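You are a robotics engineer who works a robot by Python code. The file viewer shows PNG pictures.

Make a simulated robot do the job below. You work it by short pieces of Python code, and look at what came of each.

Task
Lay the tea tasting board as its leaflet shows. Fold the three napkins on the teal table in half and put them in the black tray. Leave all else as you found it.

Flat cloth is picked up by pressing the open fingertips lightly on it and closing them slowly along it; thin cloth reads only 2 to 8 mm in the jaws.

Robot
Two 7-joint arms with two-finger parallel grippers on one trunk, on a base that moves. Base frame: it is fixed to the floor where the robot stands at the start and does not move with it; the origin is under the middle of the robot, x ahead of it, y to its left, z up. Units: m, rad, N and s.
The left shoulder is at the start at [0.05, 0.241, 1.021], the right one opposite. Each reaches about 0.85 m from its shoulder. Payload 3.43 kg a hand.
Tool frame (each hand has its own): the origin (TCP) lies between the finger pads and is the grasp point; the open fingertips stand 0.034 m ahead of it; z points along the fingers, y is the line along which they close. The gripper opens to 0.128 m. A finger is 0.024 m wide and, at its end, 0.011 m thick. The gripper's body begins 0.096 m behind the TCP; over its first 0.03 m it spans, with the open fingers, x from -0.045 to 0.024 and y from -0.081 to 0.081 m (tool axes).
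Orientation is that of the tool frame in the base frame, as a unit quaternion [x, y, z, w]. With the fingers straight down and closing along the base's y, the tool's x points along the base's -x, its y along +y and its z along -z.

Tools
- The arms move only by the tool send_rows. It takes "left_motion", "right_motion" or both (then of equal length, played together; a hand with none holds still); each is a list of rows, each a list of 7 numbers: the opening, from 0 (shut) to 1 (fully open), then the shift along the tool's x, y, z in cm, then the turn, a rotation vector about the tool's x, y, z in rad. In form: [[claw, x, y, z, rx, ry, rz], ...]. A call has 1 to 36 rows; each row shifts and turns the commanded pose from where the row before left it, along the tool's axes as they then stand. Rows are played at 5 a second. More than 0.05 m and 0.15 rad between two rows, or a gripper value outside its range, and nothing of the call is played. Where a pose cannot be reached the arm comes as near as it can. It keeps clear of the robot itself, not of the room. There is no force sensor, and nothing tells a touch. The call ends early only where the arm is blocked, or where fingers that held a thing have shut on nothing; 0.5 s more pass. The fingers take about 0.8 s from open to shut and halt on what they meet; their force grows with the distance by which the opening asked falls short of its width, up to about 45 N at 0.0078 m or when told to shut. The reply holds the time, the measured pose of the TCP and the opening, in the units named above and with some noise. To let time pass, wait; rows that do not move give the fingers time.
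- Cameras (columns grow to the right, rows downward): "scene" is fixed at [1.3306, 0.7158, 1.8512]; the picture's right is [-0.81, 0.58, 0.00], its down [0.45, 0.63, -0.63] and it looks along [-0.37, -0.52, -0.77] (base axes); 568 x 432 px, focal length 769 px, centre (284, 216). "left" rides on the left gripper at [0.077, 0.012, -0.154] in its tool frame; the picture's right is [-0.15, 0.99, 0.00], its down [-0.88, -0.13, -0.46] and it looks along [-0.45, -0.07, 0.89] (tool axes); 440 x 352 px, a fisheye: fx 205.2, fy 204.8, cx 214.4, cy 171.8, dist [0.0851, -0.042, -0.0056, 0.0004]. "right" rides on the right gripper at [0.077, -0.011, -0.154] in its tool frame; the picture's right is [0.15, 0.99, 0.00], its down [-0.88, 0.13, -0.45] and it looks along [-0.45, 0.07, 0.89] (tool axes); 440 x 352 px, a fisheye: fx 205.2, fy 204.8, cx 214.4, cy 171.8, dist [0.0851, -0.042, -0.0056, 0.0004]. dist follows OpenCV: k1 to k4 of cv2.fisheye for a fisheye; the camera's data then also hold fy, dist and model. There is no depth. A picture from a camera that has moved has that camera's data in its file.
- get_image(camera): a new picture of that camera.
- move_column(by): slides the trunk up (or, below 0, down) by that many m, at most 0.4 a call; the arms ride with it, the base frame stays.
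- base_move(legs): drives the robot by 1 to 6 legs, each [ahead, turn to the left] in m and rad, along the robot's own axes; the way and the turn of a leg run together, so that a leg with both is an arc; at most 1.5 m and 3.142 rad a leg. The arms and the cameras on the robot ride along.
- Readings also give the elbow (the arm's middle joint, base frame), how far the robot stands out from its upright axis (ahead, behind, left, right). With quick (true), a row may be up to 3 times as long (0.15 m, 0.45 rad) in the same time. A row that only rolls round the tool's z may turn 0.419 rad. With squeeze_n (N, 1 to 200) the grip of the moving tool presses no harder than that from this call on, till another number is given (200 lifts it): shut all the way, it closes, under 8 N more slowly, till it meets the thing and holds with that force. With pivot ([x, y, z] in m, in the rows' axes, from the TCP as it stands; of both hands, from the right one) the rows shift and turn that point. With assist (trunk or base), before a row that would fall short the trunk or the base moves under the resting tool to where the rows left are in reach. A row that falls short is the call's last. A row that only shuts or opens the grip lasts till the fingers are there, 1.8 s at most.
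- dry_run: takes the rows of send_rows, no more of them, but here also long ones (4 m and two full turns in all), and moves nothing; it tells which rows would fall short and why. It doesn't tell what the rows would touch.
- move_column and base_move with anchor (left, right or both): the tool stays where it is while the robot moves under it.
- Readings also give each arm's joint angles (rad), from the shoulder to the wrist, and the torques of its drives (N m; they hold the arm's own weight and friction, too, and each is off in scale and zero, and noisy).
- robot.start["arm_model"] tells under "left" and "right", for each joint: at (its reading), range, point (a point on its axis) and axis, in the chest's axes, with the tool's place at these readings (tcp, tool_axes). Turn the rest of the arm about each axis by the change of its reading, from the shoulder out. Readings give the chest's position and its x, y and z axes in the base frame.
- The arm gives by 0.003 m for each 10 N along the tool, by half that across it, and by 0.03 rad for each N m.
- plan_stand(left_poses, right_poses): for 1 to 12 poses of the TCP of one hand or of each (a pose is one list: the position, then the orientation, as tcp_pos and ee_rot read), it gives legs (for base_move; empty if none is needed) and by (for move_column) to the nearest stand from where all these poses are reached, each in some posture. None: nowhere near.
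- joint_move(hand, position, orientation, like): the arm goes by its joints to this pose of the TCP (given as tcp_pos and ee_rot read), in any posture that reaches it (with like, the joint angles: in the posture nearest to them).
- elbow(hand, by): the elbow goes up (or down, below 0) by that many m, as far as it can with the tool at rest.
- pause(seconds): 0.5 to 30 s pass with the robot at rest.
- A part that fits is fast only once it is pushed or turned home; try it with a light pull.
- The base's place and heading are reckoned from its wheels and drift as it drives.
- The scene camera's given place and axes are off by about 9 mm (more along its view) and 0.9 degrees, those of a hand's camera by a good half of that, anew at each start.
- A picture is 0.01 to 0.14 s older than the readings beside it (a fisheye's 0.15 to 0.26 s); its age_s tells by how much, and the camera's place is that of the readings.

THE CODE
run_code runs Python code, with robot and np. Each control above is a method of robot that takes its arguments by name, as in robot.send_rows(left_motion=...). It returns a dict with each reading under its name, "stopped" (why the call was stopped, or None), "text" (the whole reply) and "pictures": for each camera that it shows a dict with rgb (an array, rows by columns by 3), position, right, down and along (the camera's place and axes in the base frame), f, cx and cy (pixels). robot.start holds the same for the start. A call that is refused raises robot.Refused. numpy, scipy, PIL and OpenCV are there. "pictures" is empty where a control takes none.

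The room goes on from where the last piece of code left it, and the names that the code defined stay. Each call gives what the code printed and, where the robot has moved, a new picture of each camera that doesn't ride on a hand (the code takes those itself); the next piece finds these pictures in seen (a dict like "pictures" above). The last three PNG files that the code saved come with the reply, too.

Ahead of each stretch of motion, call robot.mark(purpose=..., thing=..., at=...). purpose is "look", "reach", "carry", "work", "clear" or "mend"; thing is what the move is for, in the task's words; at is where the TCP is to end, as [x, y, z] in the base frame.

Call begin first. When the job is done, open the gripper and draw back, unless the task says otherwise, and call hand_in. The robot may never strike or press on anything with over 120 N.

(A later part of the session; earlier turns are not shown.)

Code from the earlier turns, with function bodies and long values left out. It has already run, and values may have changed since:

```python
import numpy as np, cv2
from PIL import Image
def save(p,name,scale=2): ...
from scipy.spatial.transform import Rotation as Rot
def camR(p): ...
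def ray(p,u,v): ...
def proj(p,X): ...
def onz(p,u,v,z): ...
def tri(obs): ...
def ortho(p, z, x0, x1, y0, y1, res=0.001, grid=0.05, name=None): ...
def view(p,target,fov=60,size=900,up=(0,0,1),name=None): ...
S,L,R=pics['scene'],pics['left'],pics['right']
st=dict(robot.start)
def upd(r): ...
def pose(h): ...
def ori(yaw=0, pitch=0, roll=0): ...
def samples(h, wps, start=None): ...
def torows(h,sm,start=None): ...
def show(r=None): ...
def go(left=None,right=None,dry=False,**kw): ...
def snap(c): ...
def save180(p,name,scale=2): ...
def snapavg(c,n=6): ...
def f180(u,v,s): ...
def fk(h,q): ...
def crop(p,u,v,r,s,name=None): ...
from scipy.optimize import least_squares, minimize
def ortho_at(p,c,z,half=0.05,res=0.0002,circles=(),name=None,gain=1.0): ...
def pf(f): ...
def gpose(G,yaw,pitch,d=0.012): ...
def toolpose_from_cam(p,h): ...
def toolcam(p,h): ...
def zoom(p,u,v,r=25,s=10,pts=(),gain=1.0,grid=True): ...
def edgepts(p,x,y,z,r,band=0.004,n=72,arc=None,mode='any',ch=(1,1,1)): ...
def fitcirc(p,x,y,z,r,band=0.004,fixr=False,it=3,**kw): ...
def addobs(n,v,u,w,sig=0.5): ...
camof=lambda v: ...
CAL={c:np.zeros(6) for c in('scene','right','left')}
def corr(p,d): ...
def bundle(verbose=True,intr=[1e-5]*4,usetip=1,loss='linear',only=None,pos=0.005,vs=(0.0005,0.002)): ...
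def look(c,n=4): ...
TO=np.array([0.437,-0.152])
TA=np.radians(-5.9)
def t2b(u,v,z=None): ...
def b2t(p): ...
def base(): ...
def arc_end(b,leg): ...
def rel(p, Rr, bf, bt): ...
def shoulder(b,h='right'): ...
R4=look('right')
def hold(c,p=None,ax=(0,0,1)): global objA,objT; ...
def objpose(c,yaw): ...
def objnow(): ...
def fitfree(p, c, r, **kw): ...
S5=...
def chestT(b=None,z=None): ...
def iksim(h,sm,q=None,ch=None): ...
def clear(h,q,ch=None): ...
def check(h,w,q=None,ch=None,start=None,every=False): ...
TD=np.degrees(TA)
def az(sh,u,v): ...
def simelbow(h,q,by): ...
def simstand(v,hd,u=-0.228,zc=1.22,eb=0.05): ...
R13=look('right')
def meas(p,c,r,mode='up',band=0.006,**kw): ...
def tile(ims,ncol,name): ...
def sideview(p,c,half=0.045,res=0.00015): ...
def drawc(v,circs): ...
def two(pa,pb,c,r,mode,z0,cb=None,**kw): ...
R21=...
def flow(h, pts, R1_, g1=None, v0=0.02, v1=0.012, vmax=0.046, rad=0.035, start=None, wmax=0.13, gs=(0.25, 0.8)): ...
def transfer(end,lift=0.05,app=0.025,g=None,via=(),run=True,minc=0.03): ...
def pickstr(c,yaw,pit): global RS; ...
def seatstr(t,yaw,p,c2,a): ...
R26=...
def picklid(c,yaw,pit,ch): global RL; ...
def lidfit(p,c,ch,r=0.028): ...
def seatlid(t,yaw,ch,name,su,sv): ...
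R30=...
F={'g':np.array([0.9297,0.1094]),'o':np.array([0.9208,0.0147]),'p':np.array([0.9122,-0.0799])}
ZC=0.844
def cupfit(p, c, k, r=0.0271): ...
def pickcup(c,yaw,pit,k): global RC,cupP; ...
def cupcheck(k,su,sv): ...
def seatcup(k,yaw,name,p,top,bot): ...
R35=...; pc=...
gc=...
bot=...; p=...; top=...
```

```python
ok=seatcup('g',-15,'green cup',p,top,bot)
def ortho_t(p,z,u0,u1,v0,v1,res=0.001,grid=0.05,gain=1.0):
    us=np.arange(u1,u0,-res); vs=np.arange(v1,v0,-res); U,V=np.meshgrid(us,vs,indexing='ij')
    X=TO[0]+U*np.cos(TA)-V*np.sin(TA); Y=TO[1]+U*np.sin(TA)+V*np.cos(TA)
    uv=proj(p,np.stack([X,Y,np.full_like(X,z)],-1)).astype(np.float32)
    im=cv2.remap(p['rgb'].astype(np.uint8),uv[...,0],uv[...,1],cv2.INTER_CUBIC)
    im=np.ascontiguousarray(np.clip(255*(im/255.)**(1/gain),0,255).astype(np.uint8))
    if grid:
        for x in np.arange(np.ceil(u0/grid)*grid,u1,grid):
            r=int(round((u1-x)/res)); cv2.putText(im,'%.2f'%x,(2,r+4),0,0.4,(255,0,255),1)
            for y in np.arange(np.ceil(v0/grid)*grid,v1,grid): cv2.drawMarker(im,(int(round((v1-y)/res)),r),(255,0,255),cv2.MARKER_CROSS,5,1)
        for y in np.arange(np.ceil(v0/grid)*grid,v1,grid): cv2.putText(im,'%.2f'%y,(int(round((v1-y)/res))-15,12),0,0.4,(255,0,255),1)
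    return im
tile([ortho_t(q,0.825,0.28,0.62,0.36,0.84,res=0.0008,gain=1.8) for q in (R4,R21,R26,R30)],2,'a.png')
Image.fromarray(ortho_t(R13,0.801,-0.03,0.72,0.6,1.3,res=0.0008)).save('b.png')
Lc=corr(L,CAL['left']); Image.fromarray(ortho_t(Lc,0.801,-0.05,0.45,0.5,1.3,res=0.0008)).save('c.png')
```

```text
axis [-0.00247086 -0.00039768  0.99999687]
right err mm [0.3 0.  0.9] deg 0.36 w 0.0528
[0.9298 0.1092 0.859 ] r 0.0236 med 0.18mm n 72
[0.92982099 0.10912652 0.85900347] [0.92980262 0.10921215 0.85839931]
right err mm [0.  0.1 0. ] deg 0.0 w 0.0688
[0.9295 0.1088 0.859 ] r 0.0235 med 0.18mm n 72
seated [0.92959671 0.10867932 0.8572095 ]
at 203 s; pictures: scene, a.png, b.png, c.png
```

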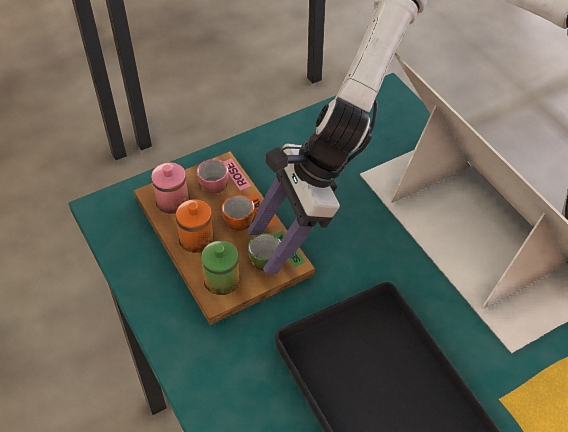

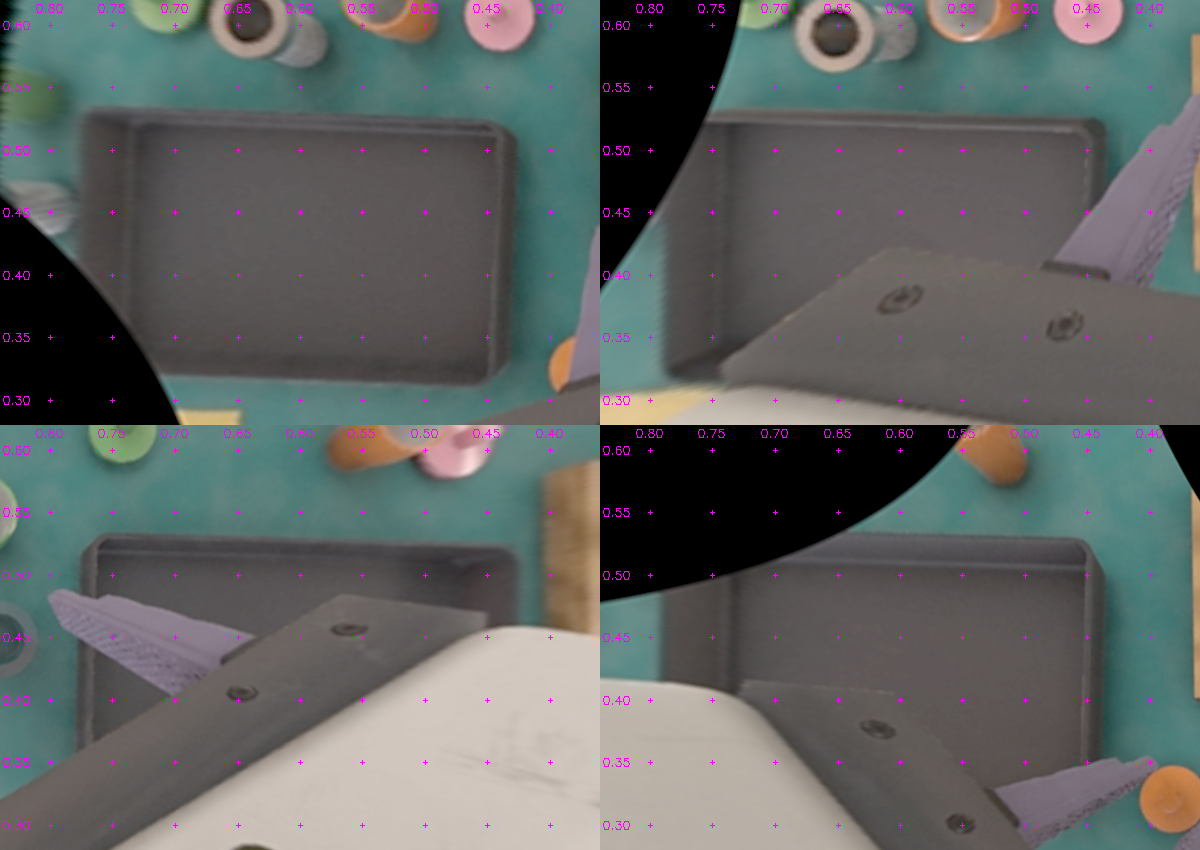

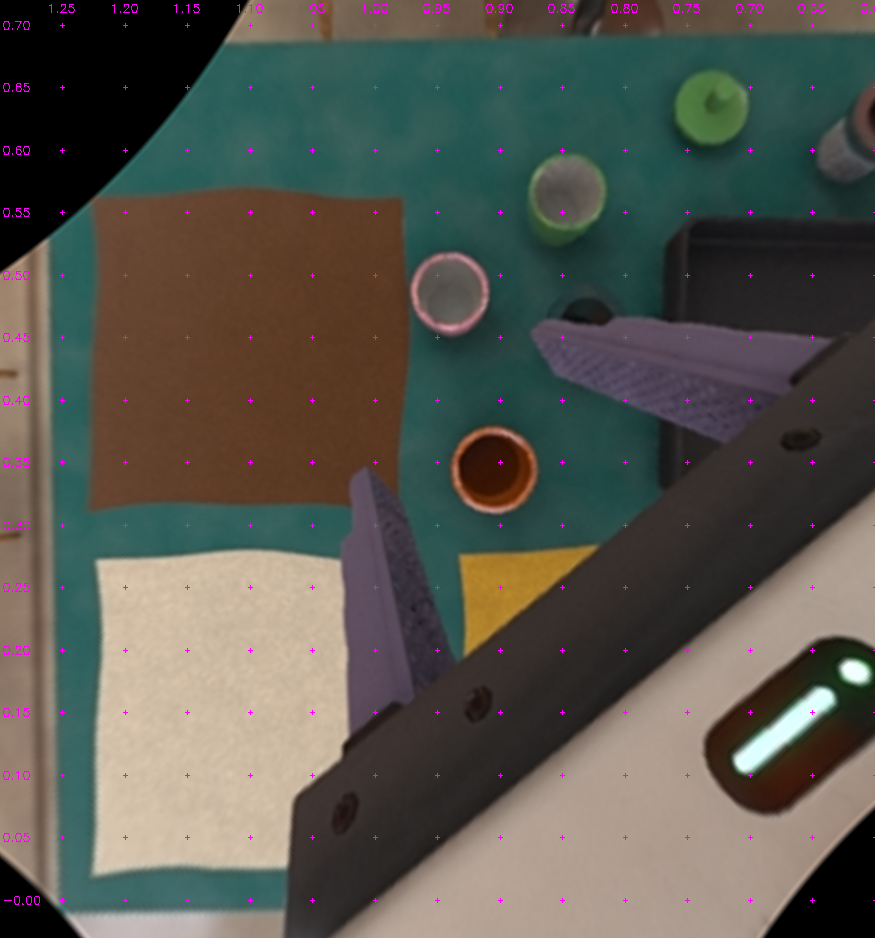

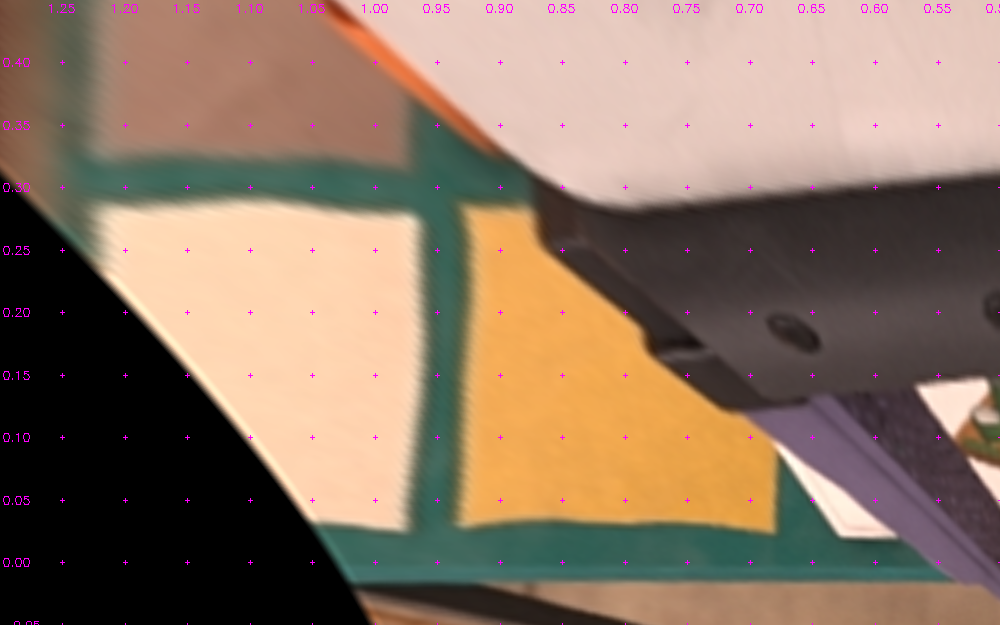

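```python
ZT=0.8005
def bar(u,v,z,a=0.092,lean=0,phi=0,du=0):
    # fingertip places of both hands on a line along v (turned by phi), fingers leaning toward +u by lean
    Zr=Rot.from_euler('z',TD+phi,degrees=True); Rr=Zr*Rot.from_euler('y',-lean,degrees=True)*ori(90,0,180); c=t2b(u,v,z)
    return {h:dict(p=c+Zr.apply([0,s*a,0])-Rr.apply([0,0,0.034]),R=Rr) for h,s in(('left',1),('right',-1))}
def bpose(u,v,hd): return np.r_[t2b(u,v),TA+np.radians(hd)]
def armgap(ql,qr):
    def pts(h,q):
        p,Rm,P,_=fk(h,q); segs=[(P[1],P[3],0.05),(P[3],P[5],0.04),(P[5],p-Rm[:,2]*0.13,0.045)]
        return [(a+(b_-a)*s,r) for a,b_,r in segs for s in np.linspace(0,1,8)]+[(p+Rm@[0.077,0,-0.165],0.025)]
    A,B=pts('left',ql),pts('right',qr); return min(np.linalg.norm(a-b_)-ra-rb for a,ra in A for b_,rb in B)
def simbar(name,bars,Q,cur,b,zc):
    ch=chestT(b,zc)
    for h in('left','right'):
        print(name,h,end=' '); Q[h],e=check(h,[x[h] for x in bars],q=Q[h],ch=ch,start=cur[h]); cur[h]=e[:2]
    print('   gap %.3f'%armgap(Q['left'],Q['right']))
def laypath(uf=0.497,vc=0.628,zf=0.806): return [bar(uf-0.06,vc+0.06,0.965,lean=15),bar(uf,vc,0.96,lean=30),bar(uf,vc,0.91,lean=30),bar(uf-0.07,vc,0.865,lean=22),bar(uf-0.125,vc,0.812,lean=12),bar(uf-0.125,vc,0.95,lean=12)]
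def simall(Bu=-0.14,Bv=0.92,h1=10,h2=-15,zc=1.22,eb=0.0):
    b1,b2=bpose(Bu,Bv,h1),bpose(Bu,Bv,h2); Q={};cur={}
    pre=bar(0.20,1.09,1.12)
    for h in('left','right'):
        p,Rr=rel(pre[h]['p'],pre[h]['R'],b1,base())
        w=[dict(p=p,R=Rr)] if h=='left' else [dict(p=pose(h)[0]+[0,0,0.07]),dict(p=t2b(0.40,0.6,1.13),R=ori(40,5,180)),dict(p=p,R=Rr)]
        print('pre',h,end=' '); Q[h],e=check(h,w); cur[h]=(pre[h]['p'],pre[h]['R'])
    if eb: Q['right']=simelbow('right',Q['right'],eb)
    def turn(ba,bb):
        for h in cur: cur[h]=rel(*cur[h],ba,bb)
    simbar('cream',[bar(0.15,1.095,0.90),bar(0.15,1.095,ZT)],Q,cur,b1,zc); simbar('lift',[bar(0.2,1.08,0.96)],Q,cur,b1,zc); turn(b1,b2)
    simbar('lay',laypath(),Q,cur,b2,zc); simbar('back',[bar(0.36,0.80,0.95)],Q,cur,b2,zc); turn(b2,b1)
    simbar('brown',[bar(0.44,1.10,0.86),bar(0.44,1.10,ZT)],Q,cur,b1,zc); simbar('lift',[bar(0.42,1.08,0.96)],Q,cur,b1,zc); turn(b1,b2)
    simbar('lay',laypath(),Q,cur,b2,zc)
    simbar('yellow',[bar(0.33,0.81,0.93),bar(0.155,0.81,0.87),bar(0.155,0.81,ZT)],Q,cur,b2,zc); simbar('lift',[bar(0.19,0.82,0.93),bar(0.33,0.8,0.96)],Q,cur,b2,zc)
    simbar('lay',laypath(),Q,cur,b2,zc)
simall()
Lx=snapavg('left'); save180(Lx,'a.png',2)
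```

```text
pre left rows 14 maxerr 0.0000 min clear {'up': 0.543, 'fore': 0.569, 'wrist': 0.514, 'hand': 0.458} end q [ 2.2   0.84 -1.77  1.96  2.06 -1.67 -0.64] elbow [0.07  0.924 1.35 ] min j4 1.96
pre right rows 25 maxerr 0.0001 min clear {'up': 0.113, 'fore': 0.077, 'wrist': 0.133, 'hand': 0.075} end q [ 1.72  0.12 -1.18  1.71 -1.35  1.94  0.26] elbow [0.693 0.547 1.276] min j4 1.71
cream left rows 9 maxerr 0.0001 min clear {'up': 0.585, 'fore': 0.516, 'wrist': 0.51, 'hand': 0.509} end q [ 1.6   0.87 -2.17  2.17  1.24 -1.09 -0.37] elbow [0.622 1.262 1.216] min j4 2.05
cream right rows 9 maxerr 0.0001 min clear {'up': 0.053, 'fore': 0.075, 'wrist': 0.326, 'hand': 0.325} end q [ 1.21  0.14 -1.73  1.85 -1.98  1.48  0.37] elbow [0.749 0.538 1.107] min j4 1.79
   gap 0.037
lift left rows 5 maxerr 0.0001 min clear {'up': 0.585, 'fore': 0.513, 'wrist': 0.499, 'hand': 0.495} end q [ 1.92  0.84 -1.94  2.12  1.72 -1.36 -0.52] elbow [0.619 1.254 1.29 ] min j4 2.12
lift right rows 5 maxerr 0.0001 min clear {'up': 0.06, 'fore': 0.082, 'wrist': 0.315, 'hand': 0.312} end q [ 1.47  0.22 -1.45  1.9  -1.63  1.7   0.27] elbow [0.768 0.513 1.193] min j4 1.89
   gap 0.037
lay left rows 20 maxerr 0.0001 min clear {'up': 0.333, 'fore': 0.127, 'wrist': 0.122, 'hand': 0.088} end q [ 1.74 -0.12 -1.87  1.08  1.66 -1.35 -0.12] elbow [0.788 0.826 1.266] min j4 0.78
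lay right rows 22 maxerr 0.0001 min clear {'up': 0.092, 'fore': 0.003, 'wrist': 0.096, 'hand': 0.065} end q [ 1.47  0.71 -1.44  1.41 -1.74  1.44 -1.14] elbow [0.516 0.271 1.199] min j4 1.11
   gap 0.037
back left rows 5 maxerr 0.0001 min clear {'up': 0.418, 'fore': 0.205, 'wrist': 0.167, 'hand': 0.117} end q [ 1.78  0.43 -1.86  1.56  1.77 -1.38 -0.23] elbow [0.831 0.989 1.274] min j4 1.22
back right rows 5 maxerr 0.0000 min clear {'up': 0.099, 'fore': 0.102, 'wrist': 0.129, 'hand': 0.088} end q [ 1.51  0.29 -1.47  1.27 -1.65  1.63 -0.86] elbow [0.61  0.361 1.203] min j4 1.27
   gap 0.037
brown left rows 7 maxerr 0.0001 min clear {'up': 0.562, 'fore': 0.499, 'wrist': 0.477, 'hand': 0.434} end q [ 1.4   0.17 -1.87  0.63  1.74 -1.25 -1.29] elbow [0.725 1.077 1.163] min j4 0.63
brown right rows 6 maxerr 0.0001 min clear {'up': 0.099, 'fore': 0.127, 'wrist': 0.358, 'hand': 0.307} end q [ 1.29 -0.15 -1.55  0.49 -1.76  1.36 -0.74] elbow [0.746 0.626 1.137] min j4 0.49
   gap 0.037
lift left rows 5 maxerr 0.0001 min clear {'up': 0.572, 'fore': 0.57, 'wrist': 0.551, 'hand': 0.521} end q [ 1.71  0.32 -1.82  1.01  1.79 -1.47 -1.08] elbow [0.717 1.122 1.257] min j4 0.76
lift right rows 5 maxerr 0.0000 min clear {'up': 0.111, 'fore': 0.141, 'wrist': 0.391, 'hand': 0.35} end q [ 1.53  0.1  -1.46  1.   -1.66  1.64 -0.5 ] elbow [0.77  0.553 1.21 ] min j4 0.67
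   gap 0.037
lay left rows 17 maxerr 0.0001 min clear {'up': 0.333, 'fore': 0.127, 'wrist': 0.122, 'hand': 0.088} end q [ 1.73 -0.11 -1.85  1.08  1.64 -1.36 -0.12] elbow [0.789 0.826 1.263] min j4 0.78
lay right rows 17 maxerr 0.0001 min clear {'up': 0.096, 'fore': 0.004, 'wrist': 0.096, 'hand': 0.066} end q [ 1.48  0.71 -1.45  1.41 -1.73  1.43 -1.13] elbow [0.516 0.271 1.201] min j4 1.08
   gap 0.037
yellow left rows 12 maxerr 0.0001 min clear {'up': 0.42, 'fore': 0.2, 'wrist': 0.163, 'hand': 0.113} end q [ 1.54  0.32 -2.09  2.11  1.26 -1.14  0.55] elbow [0.834 0.955 1.201] min j4 1.25
yellow right rows 12 maxerr 0.0001 min clear {'up': 0.094, 'fore': 0.016, 'wrist': 0.041, 'hand': 0.041} end q [ 1.21  0.64 -1.7   2.07 -2.    1.42 -0.35] elbow [0.519 0.289 1.125] min j4 1.43
   gap 0.037
lift left rows 8 maxerr 0.0001 min clear {'up': 0.49, 'fore': 0.235, 'wrist': 0.227, 'hand': 0.223} end q [ 1.8   0.46 -1.84  1.68  1.76 -1.39 -0.13] elbow [0.829 0.996 1.281] min j4 1.68
lift right rows 8 maxerr 0.0001 min clear {'up': 0.102, 'fore': 0.026, 'wrist': 0.044, 'hand': 0.041} end q [ 1.52  0.37 -1.47  1.44 -1.63  1.65 -0.77] elbow [0.596 0.341 1.208] min j4 1.44
   gap 0.037
lay left rows 17 maxerr 0.0001 min clear {'up': 0.334, 'fore': 0.127, 'wrist': 0.122, 'hand': 0.088} end q [ 1.72 -0.11 -1.84  1.08  1.63 -1.37 -0.12] elbow [0.789 0.827 1.261] min j4 0.78
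lay right rows 17 maxerr 0.0001 min clear {'up': 0.096, 'fore': 0.004, 'wrist': 0.096, 'hand': 0.066} end q [ 1.48  0.71 -1.45  1.41 -1.73  1.43 -1.13] elbow [0.516 0.271 1.201] min j4 1.11
   gap 0.037
at 203 s; pictures: a.png
```

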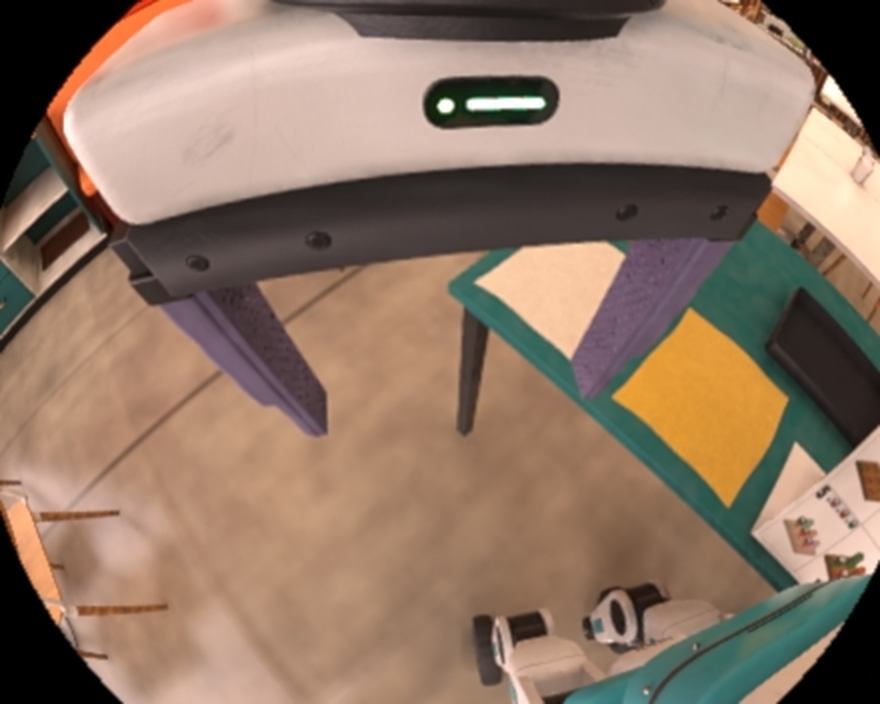

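```python
simall(eb=0.13)
# body front at table height: rays of the stand-1 scene picture through the centre plane / hip planes
b1_=np.array([0.2308,0.0943,0.779]); Zb=Rot.from_euler('z',b1_[2])
def onplane(uv,y):
    o,d=ray(S5,*uv); o=Zb.inv().apply(o-[b1_[0],b1_[1],0]); d=Zb.inv().apply(d); return np.round(o+d*(y-o[1])/d[1],3)
Image.fromarray(zoom(S5,510,130,r=58,s=9,gain=1.2)).save('a.png')
Lxc=corr(Lx,CAL['left']); b=base(); c,C=chestT()
def robview(p,z):
    xs=np.arange(0.3,-0.05,-0.0007); ys=np.arange(0.3,-0.3,-0.0007); X,Y=np.meshgrid(xs,ys,indexing='ij')
    P=np.stack([X,Y,np.zeros_like(X)],-1)@C.T+[c[0],c[1],z]; uv=proj(p,P).astype(np.float32); im=np.ascontiguousarray(cv2.remap(p['rgb'],uv[...,0],uv[...,1],cv2.INTER_CUBIC))
    for x in np.arange(0,0.3,0.05): r=int((0.3-x)/0.0007); cv2.line(im,(0,r),(im.shape[1],r),(255,255,0)); cv2.putText(im,'%.2f'%x,(2,r-2),0,0.5,(255,255,0))
    return im
Image.fromarray(robview(Lxc,0.785)).save('b.png')
```

```text
pre left rows 14 maxerr 0.0000 min clear {'up': 0.543, 'fore': 0.569, 'wrist': 0.514, 'hand': 0.458} end q [ 2.2   0.84 -1.77  1.96  2.06 -1.67 -0.64] elbow [0.07  0.924 1.35 ] min j4 1.96
pre right rows 25 maxerr 0.0001 min clear {'up': 0.113, 'fore': 0.077, 'wrist': 0.133, 'hand': 0.075} end q [ 1.72  0.12 -1.18  1.71 -1.35  1.94  0.26] elbow [0.693 0.547 1.276] min j4 1.71
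cream left rows 9 maxerr 0.0001 min clear {'up': 0.585, 'fore': 0.516, 'wrist': 0.51, 'hand': 0.509} end q [ 1.6   0.87 -2.17  2.17  1.24 -1.09 -0.37] elbow [0.622 1.262 1.216] min j4 2.05
cream right rows 9 maxerr 0.0001 min clear {'up': 0.174, 'fore': 0.224, 'wrist': 0.326, 'hand': 0.325} end q [ 1.76 -0.11 -2.24  1.85 -1.56  0.86  0.5 ] elbow [0.758 0.613 1.266] min j4 1.79
   gap 0.037
lift left rows 5 maxerr 0.0001 min clear {'up': 0.585, 'fore': 0.513, 'wrist': 0.499, 'hand': 0.495} end q [ 1.92  0.84 -1.94  2.12  1.72 -1.36 -0.52] elbow [0.619 1.254 1.29 ] min j4 2.12
lift right rows 5 maxerr 0.0001 min clear {'up': 0.179, 'fore': 0.23, 'wrist': 0.315, 'hand': 0.312} end q [ 2.04  0.14 -1.98  1.9  -1.2   1.13  0.18] elbow [0.74  0.536 1.352] min j4 1.89
   gap 0.037
lay left rows 20 maxerr 0.0001 min clear {'up': 0.333, 'fore': 0.127, 'wrist': 0.122, 'hand': 0.088} end q [ 1.74 -0.12 -1.87  1.08  1.66 -1.35 -0.12] elbow [0.788 0.826 1.266] min j4 0.78
lay right rows 22 maxerr 0.0001 min clear {'up': 0.142, 'fore': 0.041, 'wrist': 0.096, 'hand': 0.065} end q [ 1.88  0.65 -2.09  1.41 -1.35  1.1  -1.14] elbow [0.523 0.284 1.29 ] min j4 1.11
   gap 0.037
back left rows 5 maxerr 0.0001 min clear {'up': 0.418, 'fore': 0.205, 'wrist': 0.167, 'hand': 0.117} end q [ 1.78  0.43 -1.86  1.56  1.77 -1.38 -0.23] elbow [0.831 0.989 1.274] min j4 1.22
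back right rows 5 maxerr 0.0001 min clear {'up': 0.186, 'fore': 0.147, 'wrist': 0.129, 'hand': 0.088} end q [ 1.84  0.23 -2.02  1.27 -1.19  1.3  -0.91] elbow [0.611 0.378 1.294] min j4 1.27
   gap 0.037
brown left rows 7 maxerr 0.0001 min clear {'up': 0.562, 'fore': 0.499, 'wrist': 0.477, 'hand': 0.434} end q [ 1.4   0.17 -1.87  0.63  1.74 -1.25 -1.29] elbow [0.725 1.077 1.163] min j4 0.63
brown right rows 6 maxerr 0.0001 min clear {'up': 0.139, 'fore': 0.177, 'wrist': 0.358, 'hand': 0.307} end q [ 1.43 -0.18 -2.1   0.49 -1.18  1.22 -0.76] elbow [0.751 0.634 1.167] min j4 0.49
   gap 0.037
lift left rows 5 maxerr 0.0001 min clear {'up': 0.572, 'fore': 0.57, 'wrist': 0.551, 'hand': 0.521} end q [ 1.71  0.32 -1.82  1.01  1.79 -1.47 -1.08] elbow [0.717 1.122 1.257] min j4 0.76
lift right rows 5 maxerr 0.0000 min clear {'up': 0.141, 'fore': 0.18, 'wrist': 0.391, 'hand': 0.35} end q [ 1.81  0.05 -2.02  1.   -1.12  1.35 -0.55] elbow [0.762 0.565 1.286] min j4 0.67
   gap 0.037
lay left rows 17 maxerr 0.0001 min clear {'up': 0.333, 'fore': 0.127, 'wrist': 0.122, 'hand': 0.088} end q [ 1.73 -0.11 -1.85  1.08  1.64 -1.36 -0.12] elbow [0.789 0.826 1.263] min j4 0.78
lay right rows 17 maxerr 0.0001 min clear {'up': 0.143, 'fore': 0.042, 'wrist': 0.096, 'hand': 0.066} end q [ 1.89  0.65 -2.11  1.41 -1.34  1.1  -1.15] elbow [0.523 0.285 1.292] min j4 1.08
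   gap 0.037
yellow left rows 12 maxerr 0.0001 min clear {'up': 0.42, 'fore': 0.2, 'wrist': 0.163, 'hand': 0.113} end q [ 1.54  0.32 -2.09  2.11  1.26 -1.14  0.55] elbow [0.834 0.955 1.201] min j4 1.25
yellow right rows 12 maxerr 0.0001 min clear {'up': 0.163, 'fore': 0.028, 'wrist': 0.041, 'hand': 0.041} end q [ 1.76  0.41 -2.33  2.07 -1.76  0.89 -0.17] elbow [0.583 0.33  1.262] min j4 1.43
   gap 0.037
lift left rows 8 maxerr 0.0001 min clear {'up': 0.49, 'fore': 0.235, 'wrist': 0.227, 'hand': 0.223} end q [ 1.8   0.46 -1.84  1.68  1.76 -1.39 -0.13] elbow [0.829 0.996 1.281] min j4 1.68
lift right rows 8 maxerr 0.0001 min clear {'up': 0.184, 'fore': 0.047, 'wrist': 0.044, 'hand': 0.041} end q [ 1.91  0.3  -2.04  1.44 -1.18  1.27 -0.83] elbow [0.595 0.362 1.312] min j4 1.44
   gap 0.037
lay left rows 17 maxerr 0.0001 min clear {'up': 0.334, 'fore': 0.127, 'wrist': 0.122, 'hand': 0.088} end q [ 1.72 -0.11 -1.84  1.08  1.63 -1.37 -0.12] elbow [0.789 0.827 1.261] min j4 0.78
lay right rows 17 maxerr 0.0001 min clear {'up': 0.143, 'fore': 0.042, 'wrist': 0.096, 'hand': 0.066} end q [ 1.9   0.64 -2.12  1.41 -1.34  1.09 -1.15] elbow [0.523 0.285 1.293] min j4 1.11
   gap 0.037
at 203 s; pictures: a.png, b.png
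```

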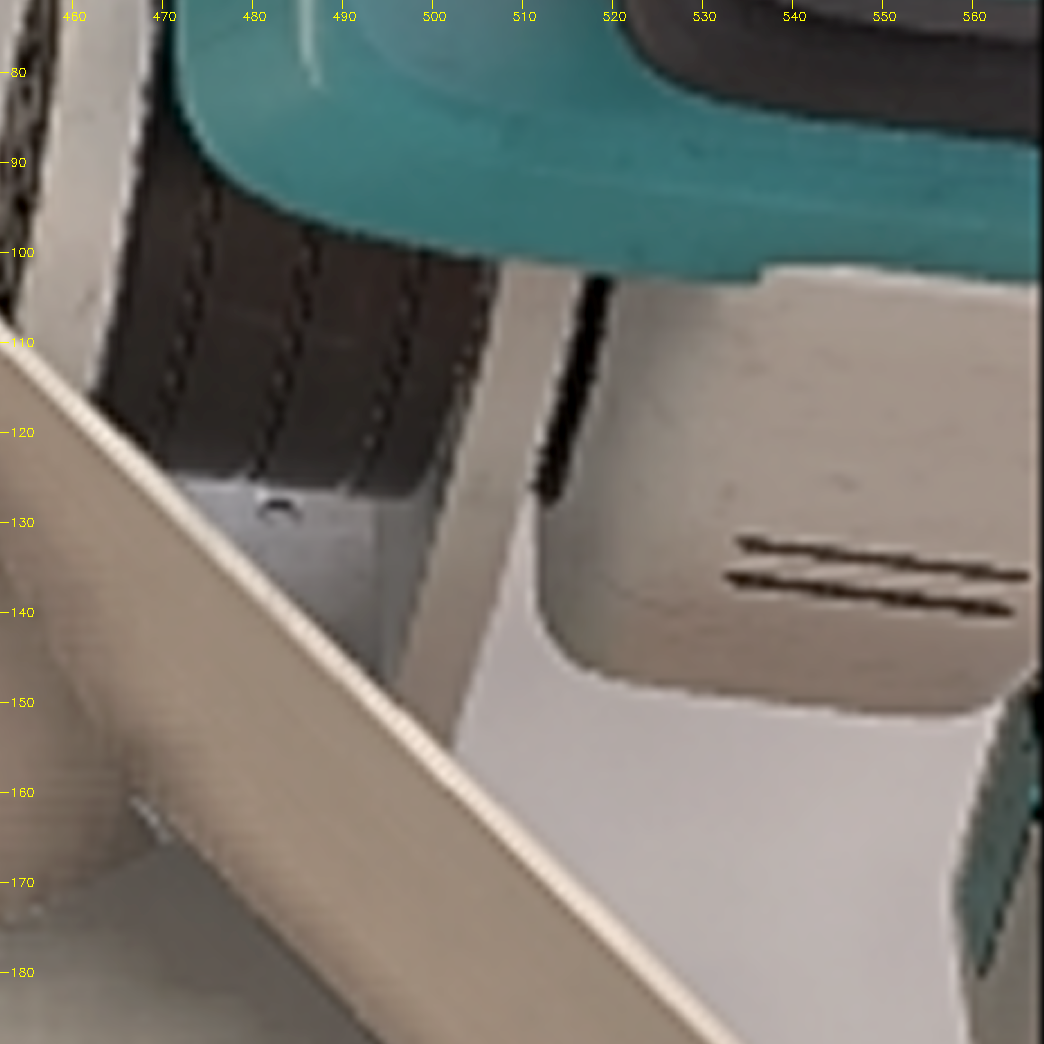

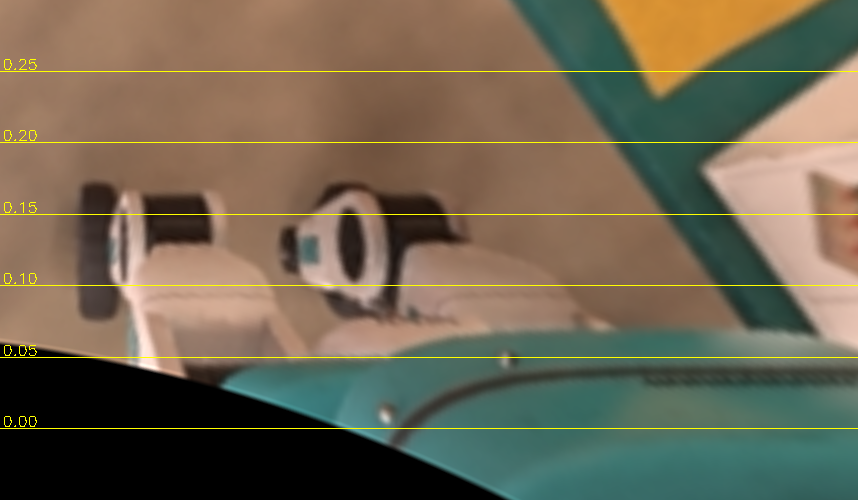

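```python
b1=bpose(-0.14,0.92,10); pre=bar(0.20,1.09,1.12)
tl=rel(pre['left']['p'],pre['left']['R'],b1,base()); tr=rel(pre['right']['p'],pre['right']['R'],b1,base())
p0=pose('right')[0]
smr=flow('right',[p0+[-0.005,0,0.08],t2b(0.38,0.62,1.16),tr[0]],tr[1],0.39,v1=0.02,rad=0.08)
sml=samples('left',[dict(p=tl[0],R=tl[1],g=0.39,n=len(smr)-4)])
q,e=check('right',smr); check('left',sml)
print(min(armgap(a[0],b_[0]) for a,b_ in zip(iksim('left',sml+[sml[-1]]*4),iksim('right',smr))))
r=go(left=sml,right=smr,dry=True)
```

```text
rows 30 maxerr 0.0062 min clear {'up': 0.111, 'fore': 0.072, 'wrist': 0.129, 'hand': 0.059} end q [ 1.81  0.15 -1.28  1.71 -1.28  1.85  0.24] elbow [0.696 0.536 1.302] min j4 1.71
rows 26 maxerr 0.0000 min clear {'up': 0.543, 'fore': 0.569, 'wrist': 0.514, 'hand': 0.458} end q [ 2.2   0.84 -1.77  1.96  2.06 -1.67 -0.64] elbow [0.07  0.924 1.35 ] min j4 1.96
0.037110552893379466
30 rows: every row is in reach
at 203 s; pictures: scene
```

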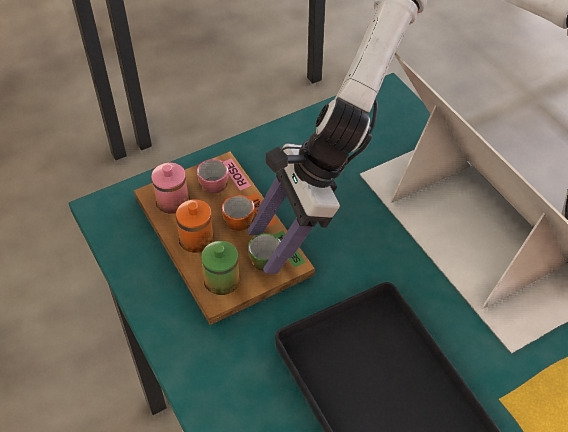

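```python
robot.mark(purpose='reach',thing='cream napkin',at=list(bar(0.15,1.095,ZT)['right']['p']))
go(left=sml,right=smr); show()
ez=st['right_elbow'][2]
upd(robot.elbow(hand='right',by=float(1.41-ez))); show()
S10=corr(snapavg('scene'),CAL['scene']); Image.fromarray(zoom(S10,222,228,r=105,s=5,gain=1.2,grid=False)).save('b.png')
```

```text
left err mm [0.1 0.  1.1] deg 0.28 w 0.05
right err mm [-2.3 -0.7 -2.2] deg 0.41 w 0.0488
left [0.363  0.8673 1.1551] z [-0.     0.004 -1.   ] y [0.774 0.634 0.003] w 0.05 q [2.199, 0.834, -1.763, 1.958, 2.058, -1.676, -0.634] elb [0.071, 0.924, 1.35]
right [0.4769 0.724  1.1518] z [ 0.005 -0.003 -1.   ] y [0.772 0.635 0.003] w 0.0488 q [1.974, 0.176, -1.459, 1.714, -1.152, 1.691, 0.183] elb [0.691, 0.519, 1.345]
t 209.1 stopped None base [0.2651, 0.4493, 0.859] chest [0.2642, 0.4482, 1.2225] out [0.45, 0.28, 0.52, 0.33]
left [0.3633 0.8675 1.1548] z [-0.     0.004 -1.   ] y [0.774 0.634 0.003] w 0.05 q [2.199, 0.834, -1.763, 1.958, 2.058, -1.676, -0.634] elb [0.071, 0.924, 1.35]
right [0.4777 0.7237 1.1522] z [ 0.004  0.    -1.   ] y [0.772 0.635 0.004] w 0.0488 q [2.246, 0.171, -1.747, 1.717, -0.918, 1.452, 0.04] elb [0.664, 0.49, 1.413]
t 210.2 stopped None base [0.2651, 0.4493, 0.859] chest [0.2644, 0.4483, 1.2224] out [0.45, 0.28, 0.52, 0.33]
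at 210 s; pictures: scene, b.png
```

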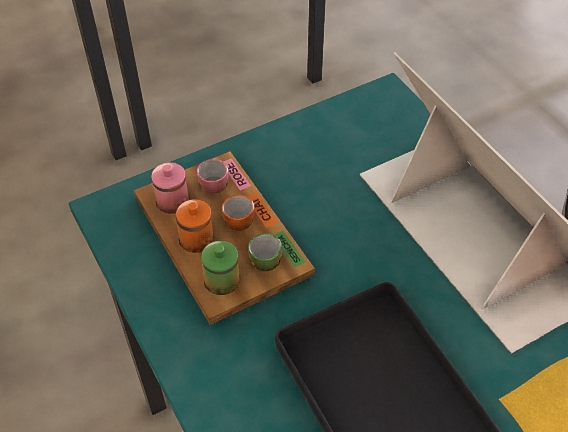

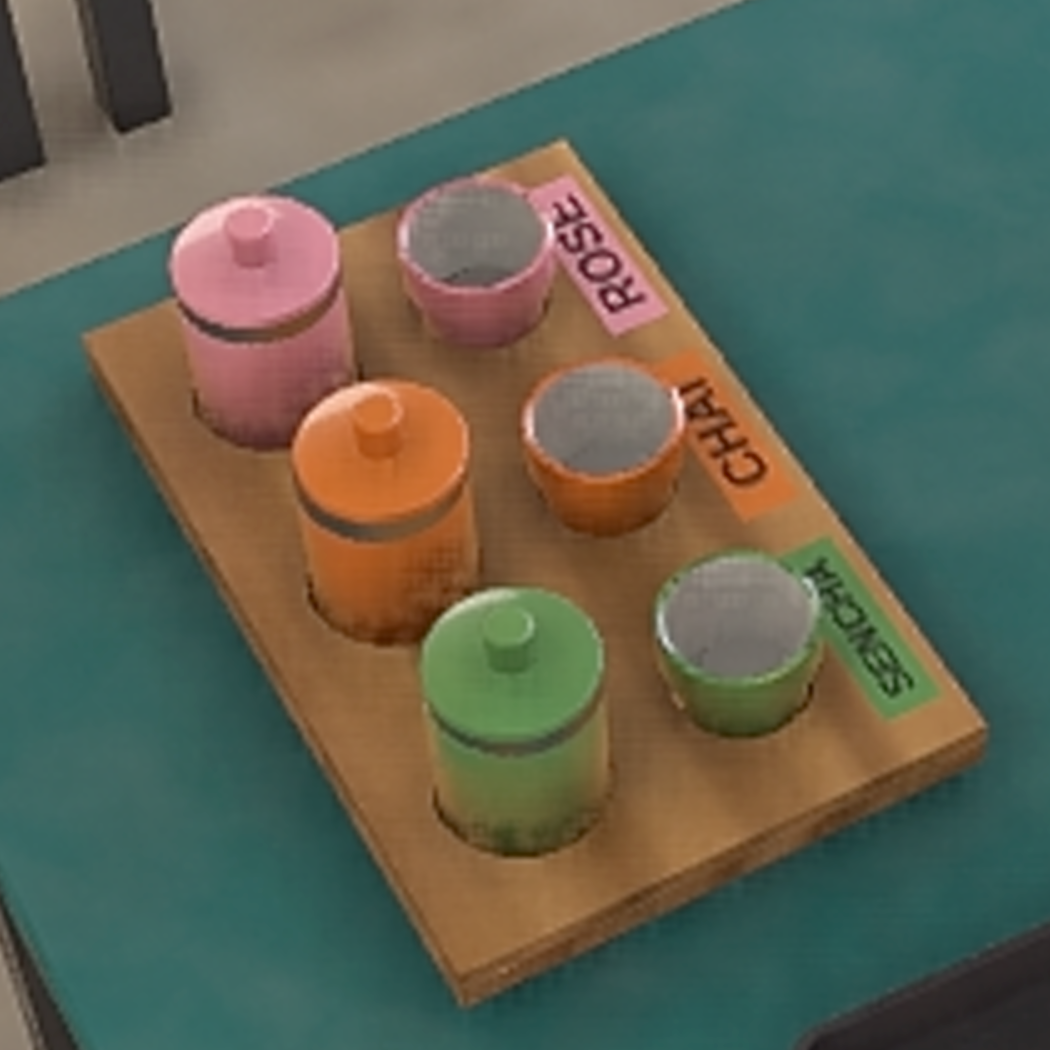

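```python
b=base(); bb=np.r_[st['chest position'][:2],b[2]]
a1=TA+np.radians(90.5)-b[2]; a3=-np.radians(80.5); r_=0.06
def endof(d2,d4):
    x=bb.copy()
    for l in([0,a1],[d2,0],[-r_*a3,a3],[d4,0]): x=arc_end(x,l)
    return x
s=least_squares(lambda d:b2t(endof(*d))-[-0.145,0.92],[0.27,0.04]); print(s.x,b2t(endof(*s.x)))
legs=[[0,float(a1)],[float(s.x[0]),0],[float(-r_*a3),float(a3)],[float(s.x[1]),0]]
r=upd(robot.base_move(legs=legs)); show(); print(b2t(base()),b2t(st['chest position']),np.degrees(base()[2]-TA))
RN=look('right'); LN=corr(snapavg('left'),CAL['left']); LN['tcp']=pose('left')
save(RN,'a.png',2); save(LN,'b.png',2)
tile([ortho_t(q,0.801,-0.12,0.62,0.55,1.3,res=0.001) for q in(LN,RN)],2,'c.png')
```

```text
[0.2737552  0.04183779] [-0.145  0.92 ]
left [0.7519 1.0082 1.1546] z [ 0.003  0.003 -1.   ] y [ 0.995 -0.099  0.003] w 0.05 q [2.197, 0.834, -1.759, 1.958, 2.056, -1.676, -0.632] elb [0.585, 1.255, 1.35]
right [0.731  0.8257 1.1525] z [ 0.004 -0.002 -1.   ] y [ 0.995 -0.096  0.004] w 0.0488 q [2.244, 0.173, -1.745, 1.717, -0.922, 1.454, 0.042] elb [0.698, 0.528, 1.412]
t 218.4 stopped None base [0.3896, 0.7797, 0.069] chest [0.3857, 0.7816, 1.2224] out [0.45, 0.28, 0.52, 0.33]
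[-0.14292072  0.92189225] [-0.14699537  0.92338129] 9.853408786402682
at 219 s; pictures: scene, a.png, b.png, c.png
```

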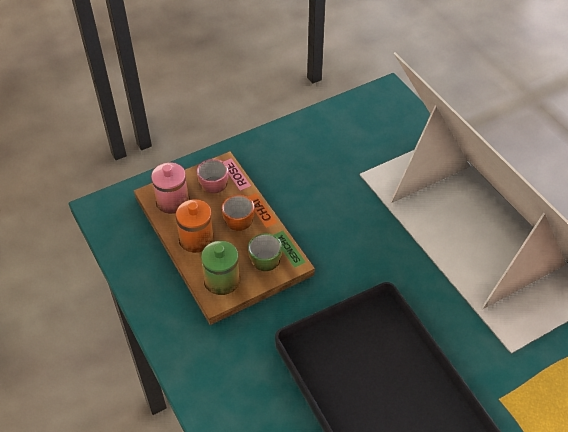

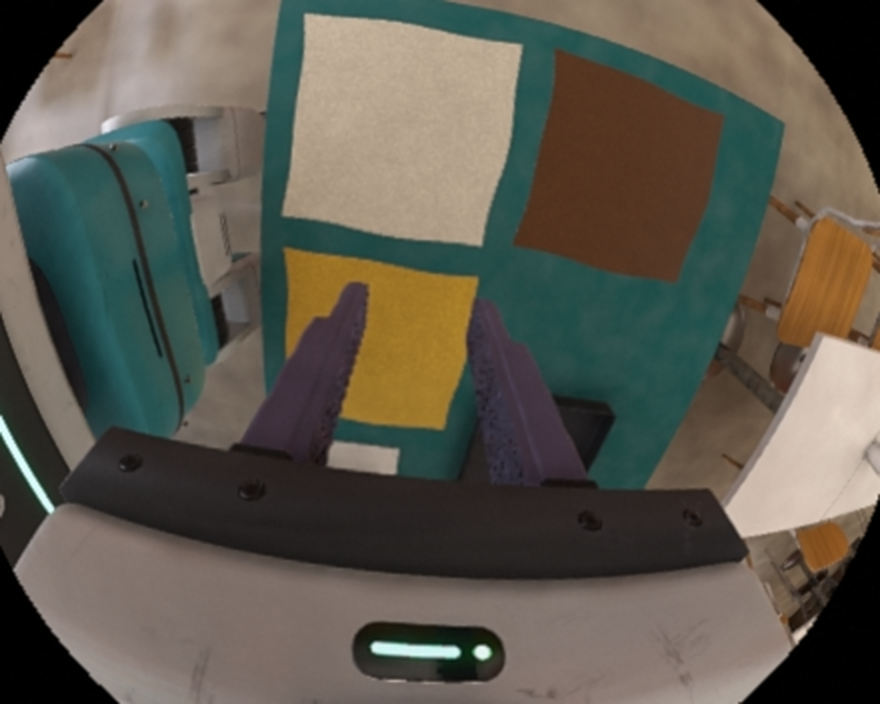

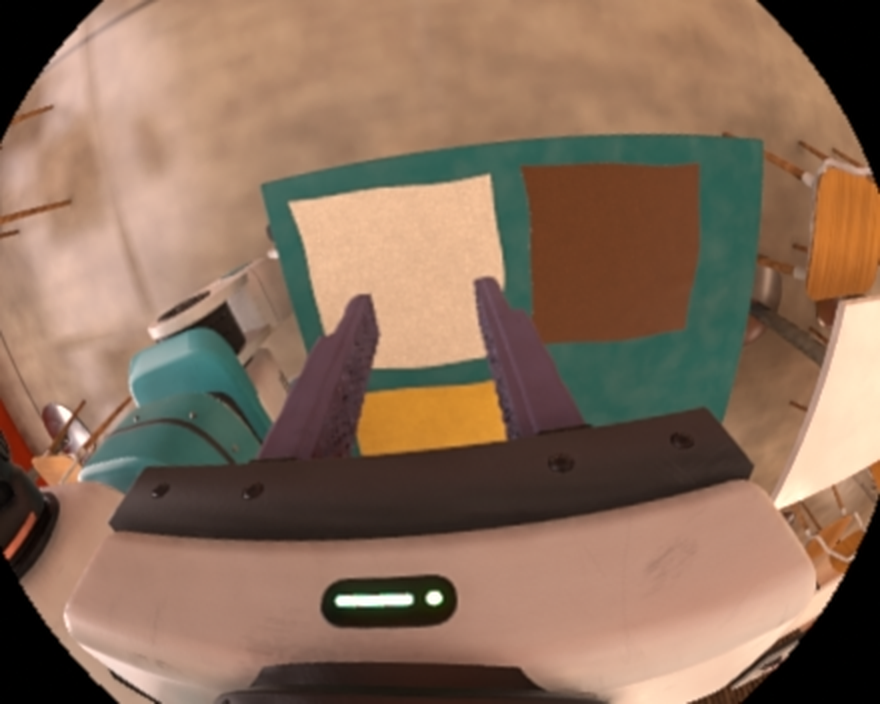

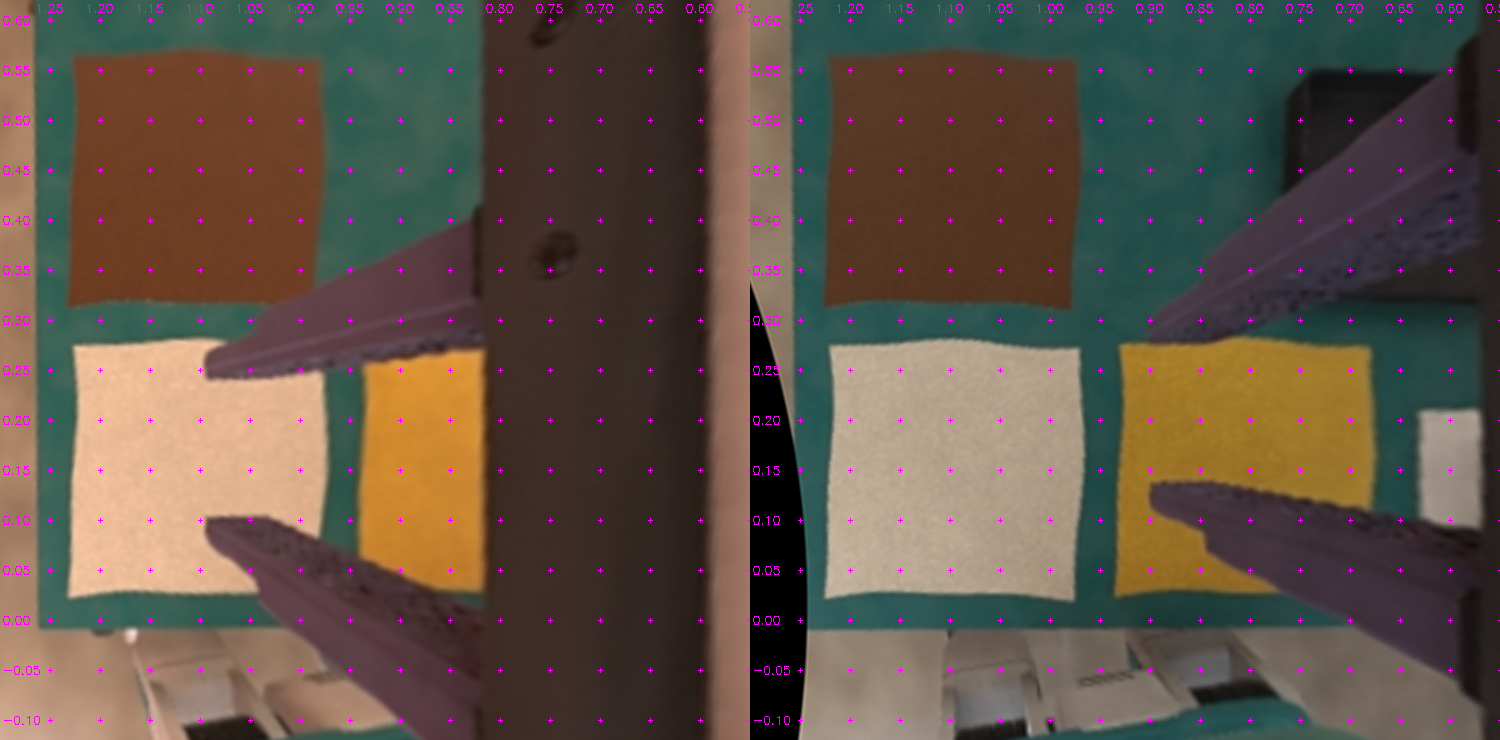

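```python
def napmask(p,u0,u1,v0,v1,seed,z=0.801,res=0.0005):
    im=ortho_t(p,z,u0,u1,v0,v1,res=res,grid=0).astype(float); im=cv2.GaussianBlur(im,(0,0),2)
    d=im[...,0]-0.5*(im[...,1]+im[...,2]); r,c=int((u1-seed[0])/res),int((v1-seed[1])/res)
    fg=np.median(d[r-20:r+20,c-20:c+20]); bg=np.percentile(d,8)
    m=(d>(fg+bg)/2).astype(np.uint8); n,lab=cv2.connectedComponents(m); m=lab==lab[r,c]
    us=u1-np.arange(m.shape[0])*res; vs=v1-np.arange(m.shape[1])*res
    return m,us,vs
def napline(p,u0,u1,v0,v1,a=0.092):
    m,us,vs=napmask(p,u0,u1,v0,v1,((u0+u1)/2,(v0+v1)/2)); uc=us[np.nonzero(m)[0]].mean()
    row=m[np.argmin(abs(us-uc))]; vl,vr=vs[row].max(),vs[row].min(); vc=(vl+vr)/2; out=[]
    for v in(vc+a,vc,vc-a):
        col=m[:,np.argmin(abs(vs-v))]; out.append((us[col].min(),us[col].max()))
    out=np.array(out); print('v %.4f..%.4f c %.4f'%(vr,vl,vc),'edges',np.round(out,4).tolist(),'mid',np.round(out.mean(1),4),'uc %.4f'%uc)
    mid=out.mean(1); return (mid[0]+mid[2])/2,vc,np.degrees(-(mid[0]-mid[2])/(2*a))
NC=napline(RN,0.0,0.295,0.95,1.245); NB=napline(RN,0.297,0.59,0.95,1.245); print(NC,NB)
def gobars(bars,dry=False,**kw):
    # bars: list of (bar, options); both hands get the same number of rows per stretch
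    cur={h:pose(h) for h in('left','right')}; W={'left':[],'right':[]}
    for B,o in bars:
        n=max([o.get('n',1)]+[int(np.ceil(max(np.linalg.norm(B[h]['p']-cur[h][0])/o.get('v',0.04),(cur[h][1].inv()*B[h]['R']).magnitude()/0.12)-1e-6)) for h in W])
        for h in W:
            W[h].append(dict(B[h],n=n,v=1,w=1,**({'g':o['g']} if 'g' in o else {}))); cur[h]=(B[h]['p'],B[h]['R'])
    if dry:
        for h in W: print(h,end=' '); check(h,W[h])
    return go(left=W['left'],right=W['right'],dry=dry,**kw)
bars=[(bar(NC[0],NC[1],0.86,phi=NC[2]),dict(v=0.045)),(bar(NC[0],NC[1],0.82,phi=NC[2]),dict(v=0.02))]
if 'every row' in gobars(bars,dry=True)['text']:
    gobars(bars); RN1=look('right'); LN1=corr(snapavg('left'),CAL['left']); show(); save(RN1,'a.png',2); save(LN1,'b.png',2)
    tile([ortho_t(q,0.801,-0.02,0.32,0.92,1.28,res=0.0005) for q in(LN1,RN1)],2,'c.png')
```

```text
v 0.9660..1.2215 c 1.0938 edges [[0.0275, 0.276], [0.0265, 0.2815], [0.0215, 0.2725]] mid [0.1517 0.154  0.147 ] uc 0.1511
v 0.9695..1.2230 c 1.0962 edges [[0.3185, 0.565], [0.317, 0.572], [0.313, 0.561]] mid [0.4418 0.4445 0.437 ] uc 0.4413
(np.float64(0.14937499999999998), np.float64(1.09375), np.float64(-1.4791030037344635)) (np.float64(0.43937499999999996), np.float64(1.09625), np.float64(-1.4791030037344721))
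left rows 8 maxerr 0.0001 min clear {'up': 0.592, 'fore': 0.515, 'wrist': 0.509, 'hand': 0.508} end q [ 1.64  0.86 -2.14  2.17  1.29 -1.12 -0.41] elbow [0.618 1.264 1.226] min j4 2.06
right rows 8 maxerr 0.0001 min clear {'up': 0.187, 'fore': 0.236, 'wrist': 0.325, 'hand': 0.324} end q [ 1.83 -0.1  -2.24  1.88 -1.51  0.85  0.5 ] elbow [0.749 0.612 1.288] min j4 1.81
8 rows: every row is in reach
left err mm [-0.5 -0.5 -0.1] deg 0.3 w 0.05
right err mm [-1.   0.2 -0.4] deg 0.44 w 0.0488
left [0.7095 1.0117 0.8541] z [-0.004 -0.001 -1.   ] y [ 0.991 -0.131 -0.004] w 0.05 q [1.628, 0.859, -2.133, 2.168, 1.297, -1.126, -0.415] elb [0.617, 1.264, 1.224]
right [0.6855 0.8296 0.8543] z [-0.    -0.003 -1.   ] y [ 0.993 -0.121  0.   ] w 0.0488 q [1.822, -0.098, -2.231, 1.883, -1.504, 0.853, 0.492] elb [0.749, 0.612, 1.287]
t 221.4 stopped None base [0.3898, 0.7797, 0.069] chest [0.3858, 0.7817, 1.2225] out [0.41, 0.28, 0.53, 0.3]
at 221 s; pictures: scene, a.png, b.png, c.png
```

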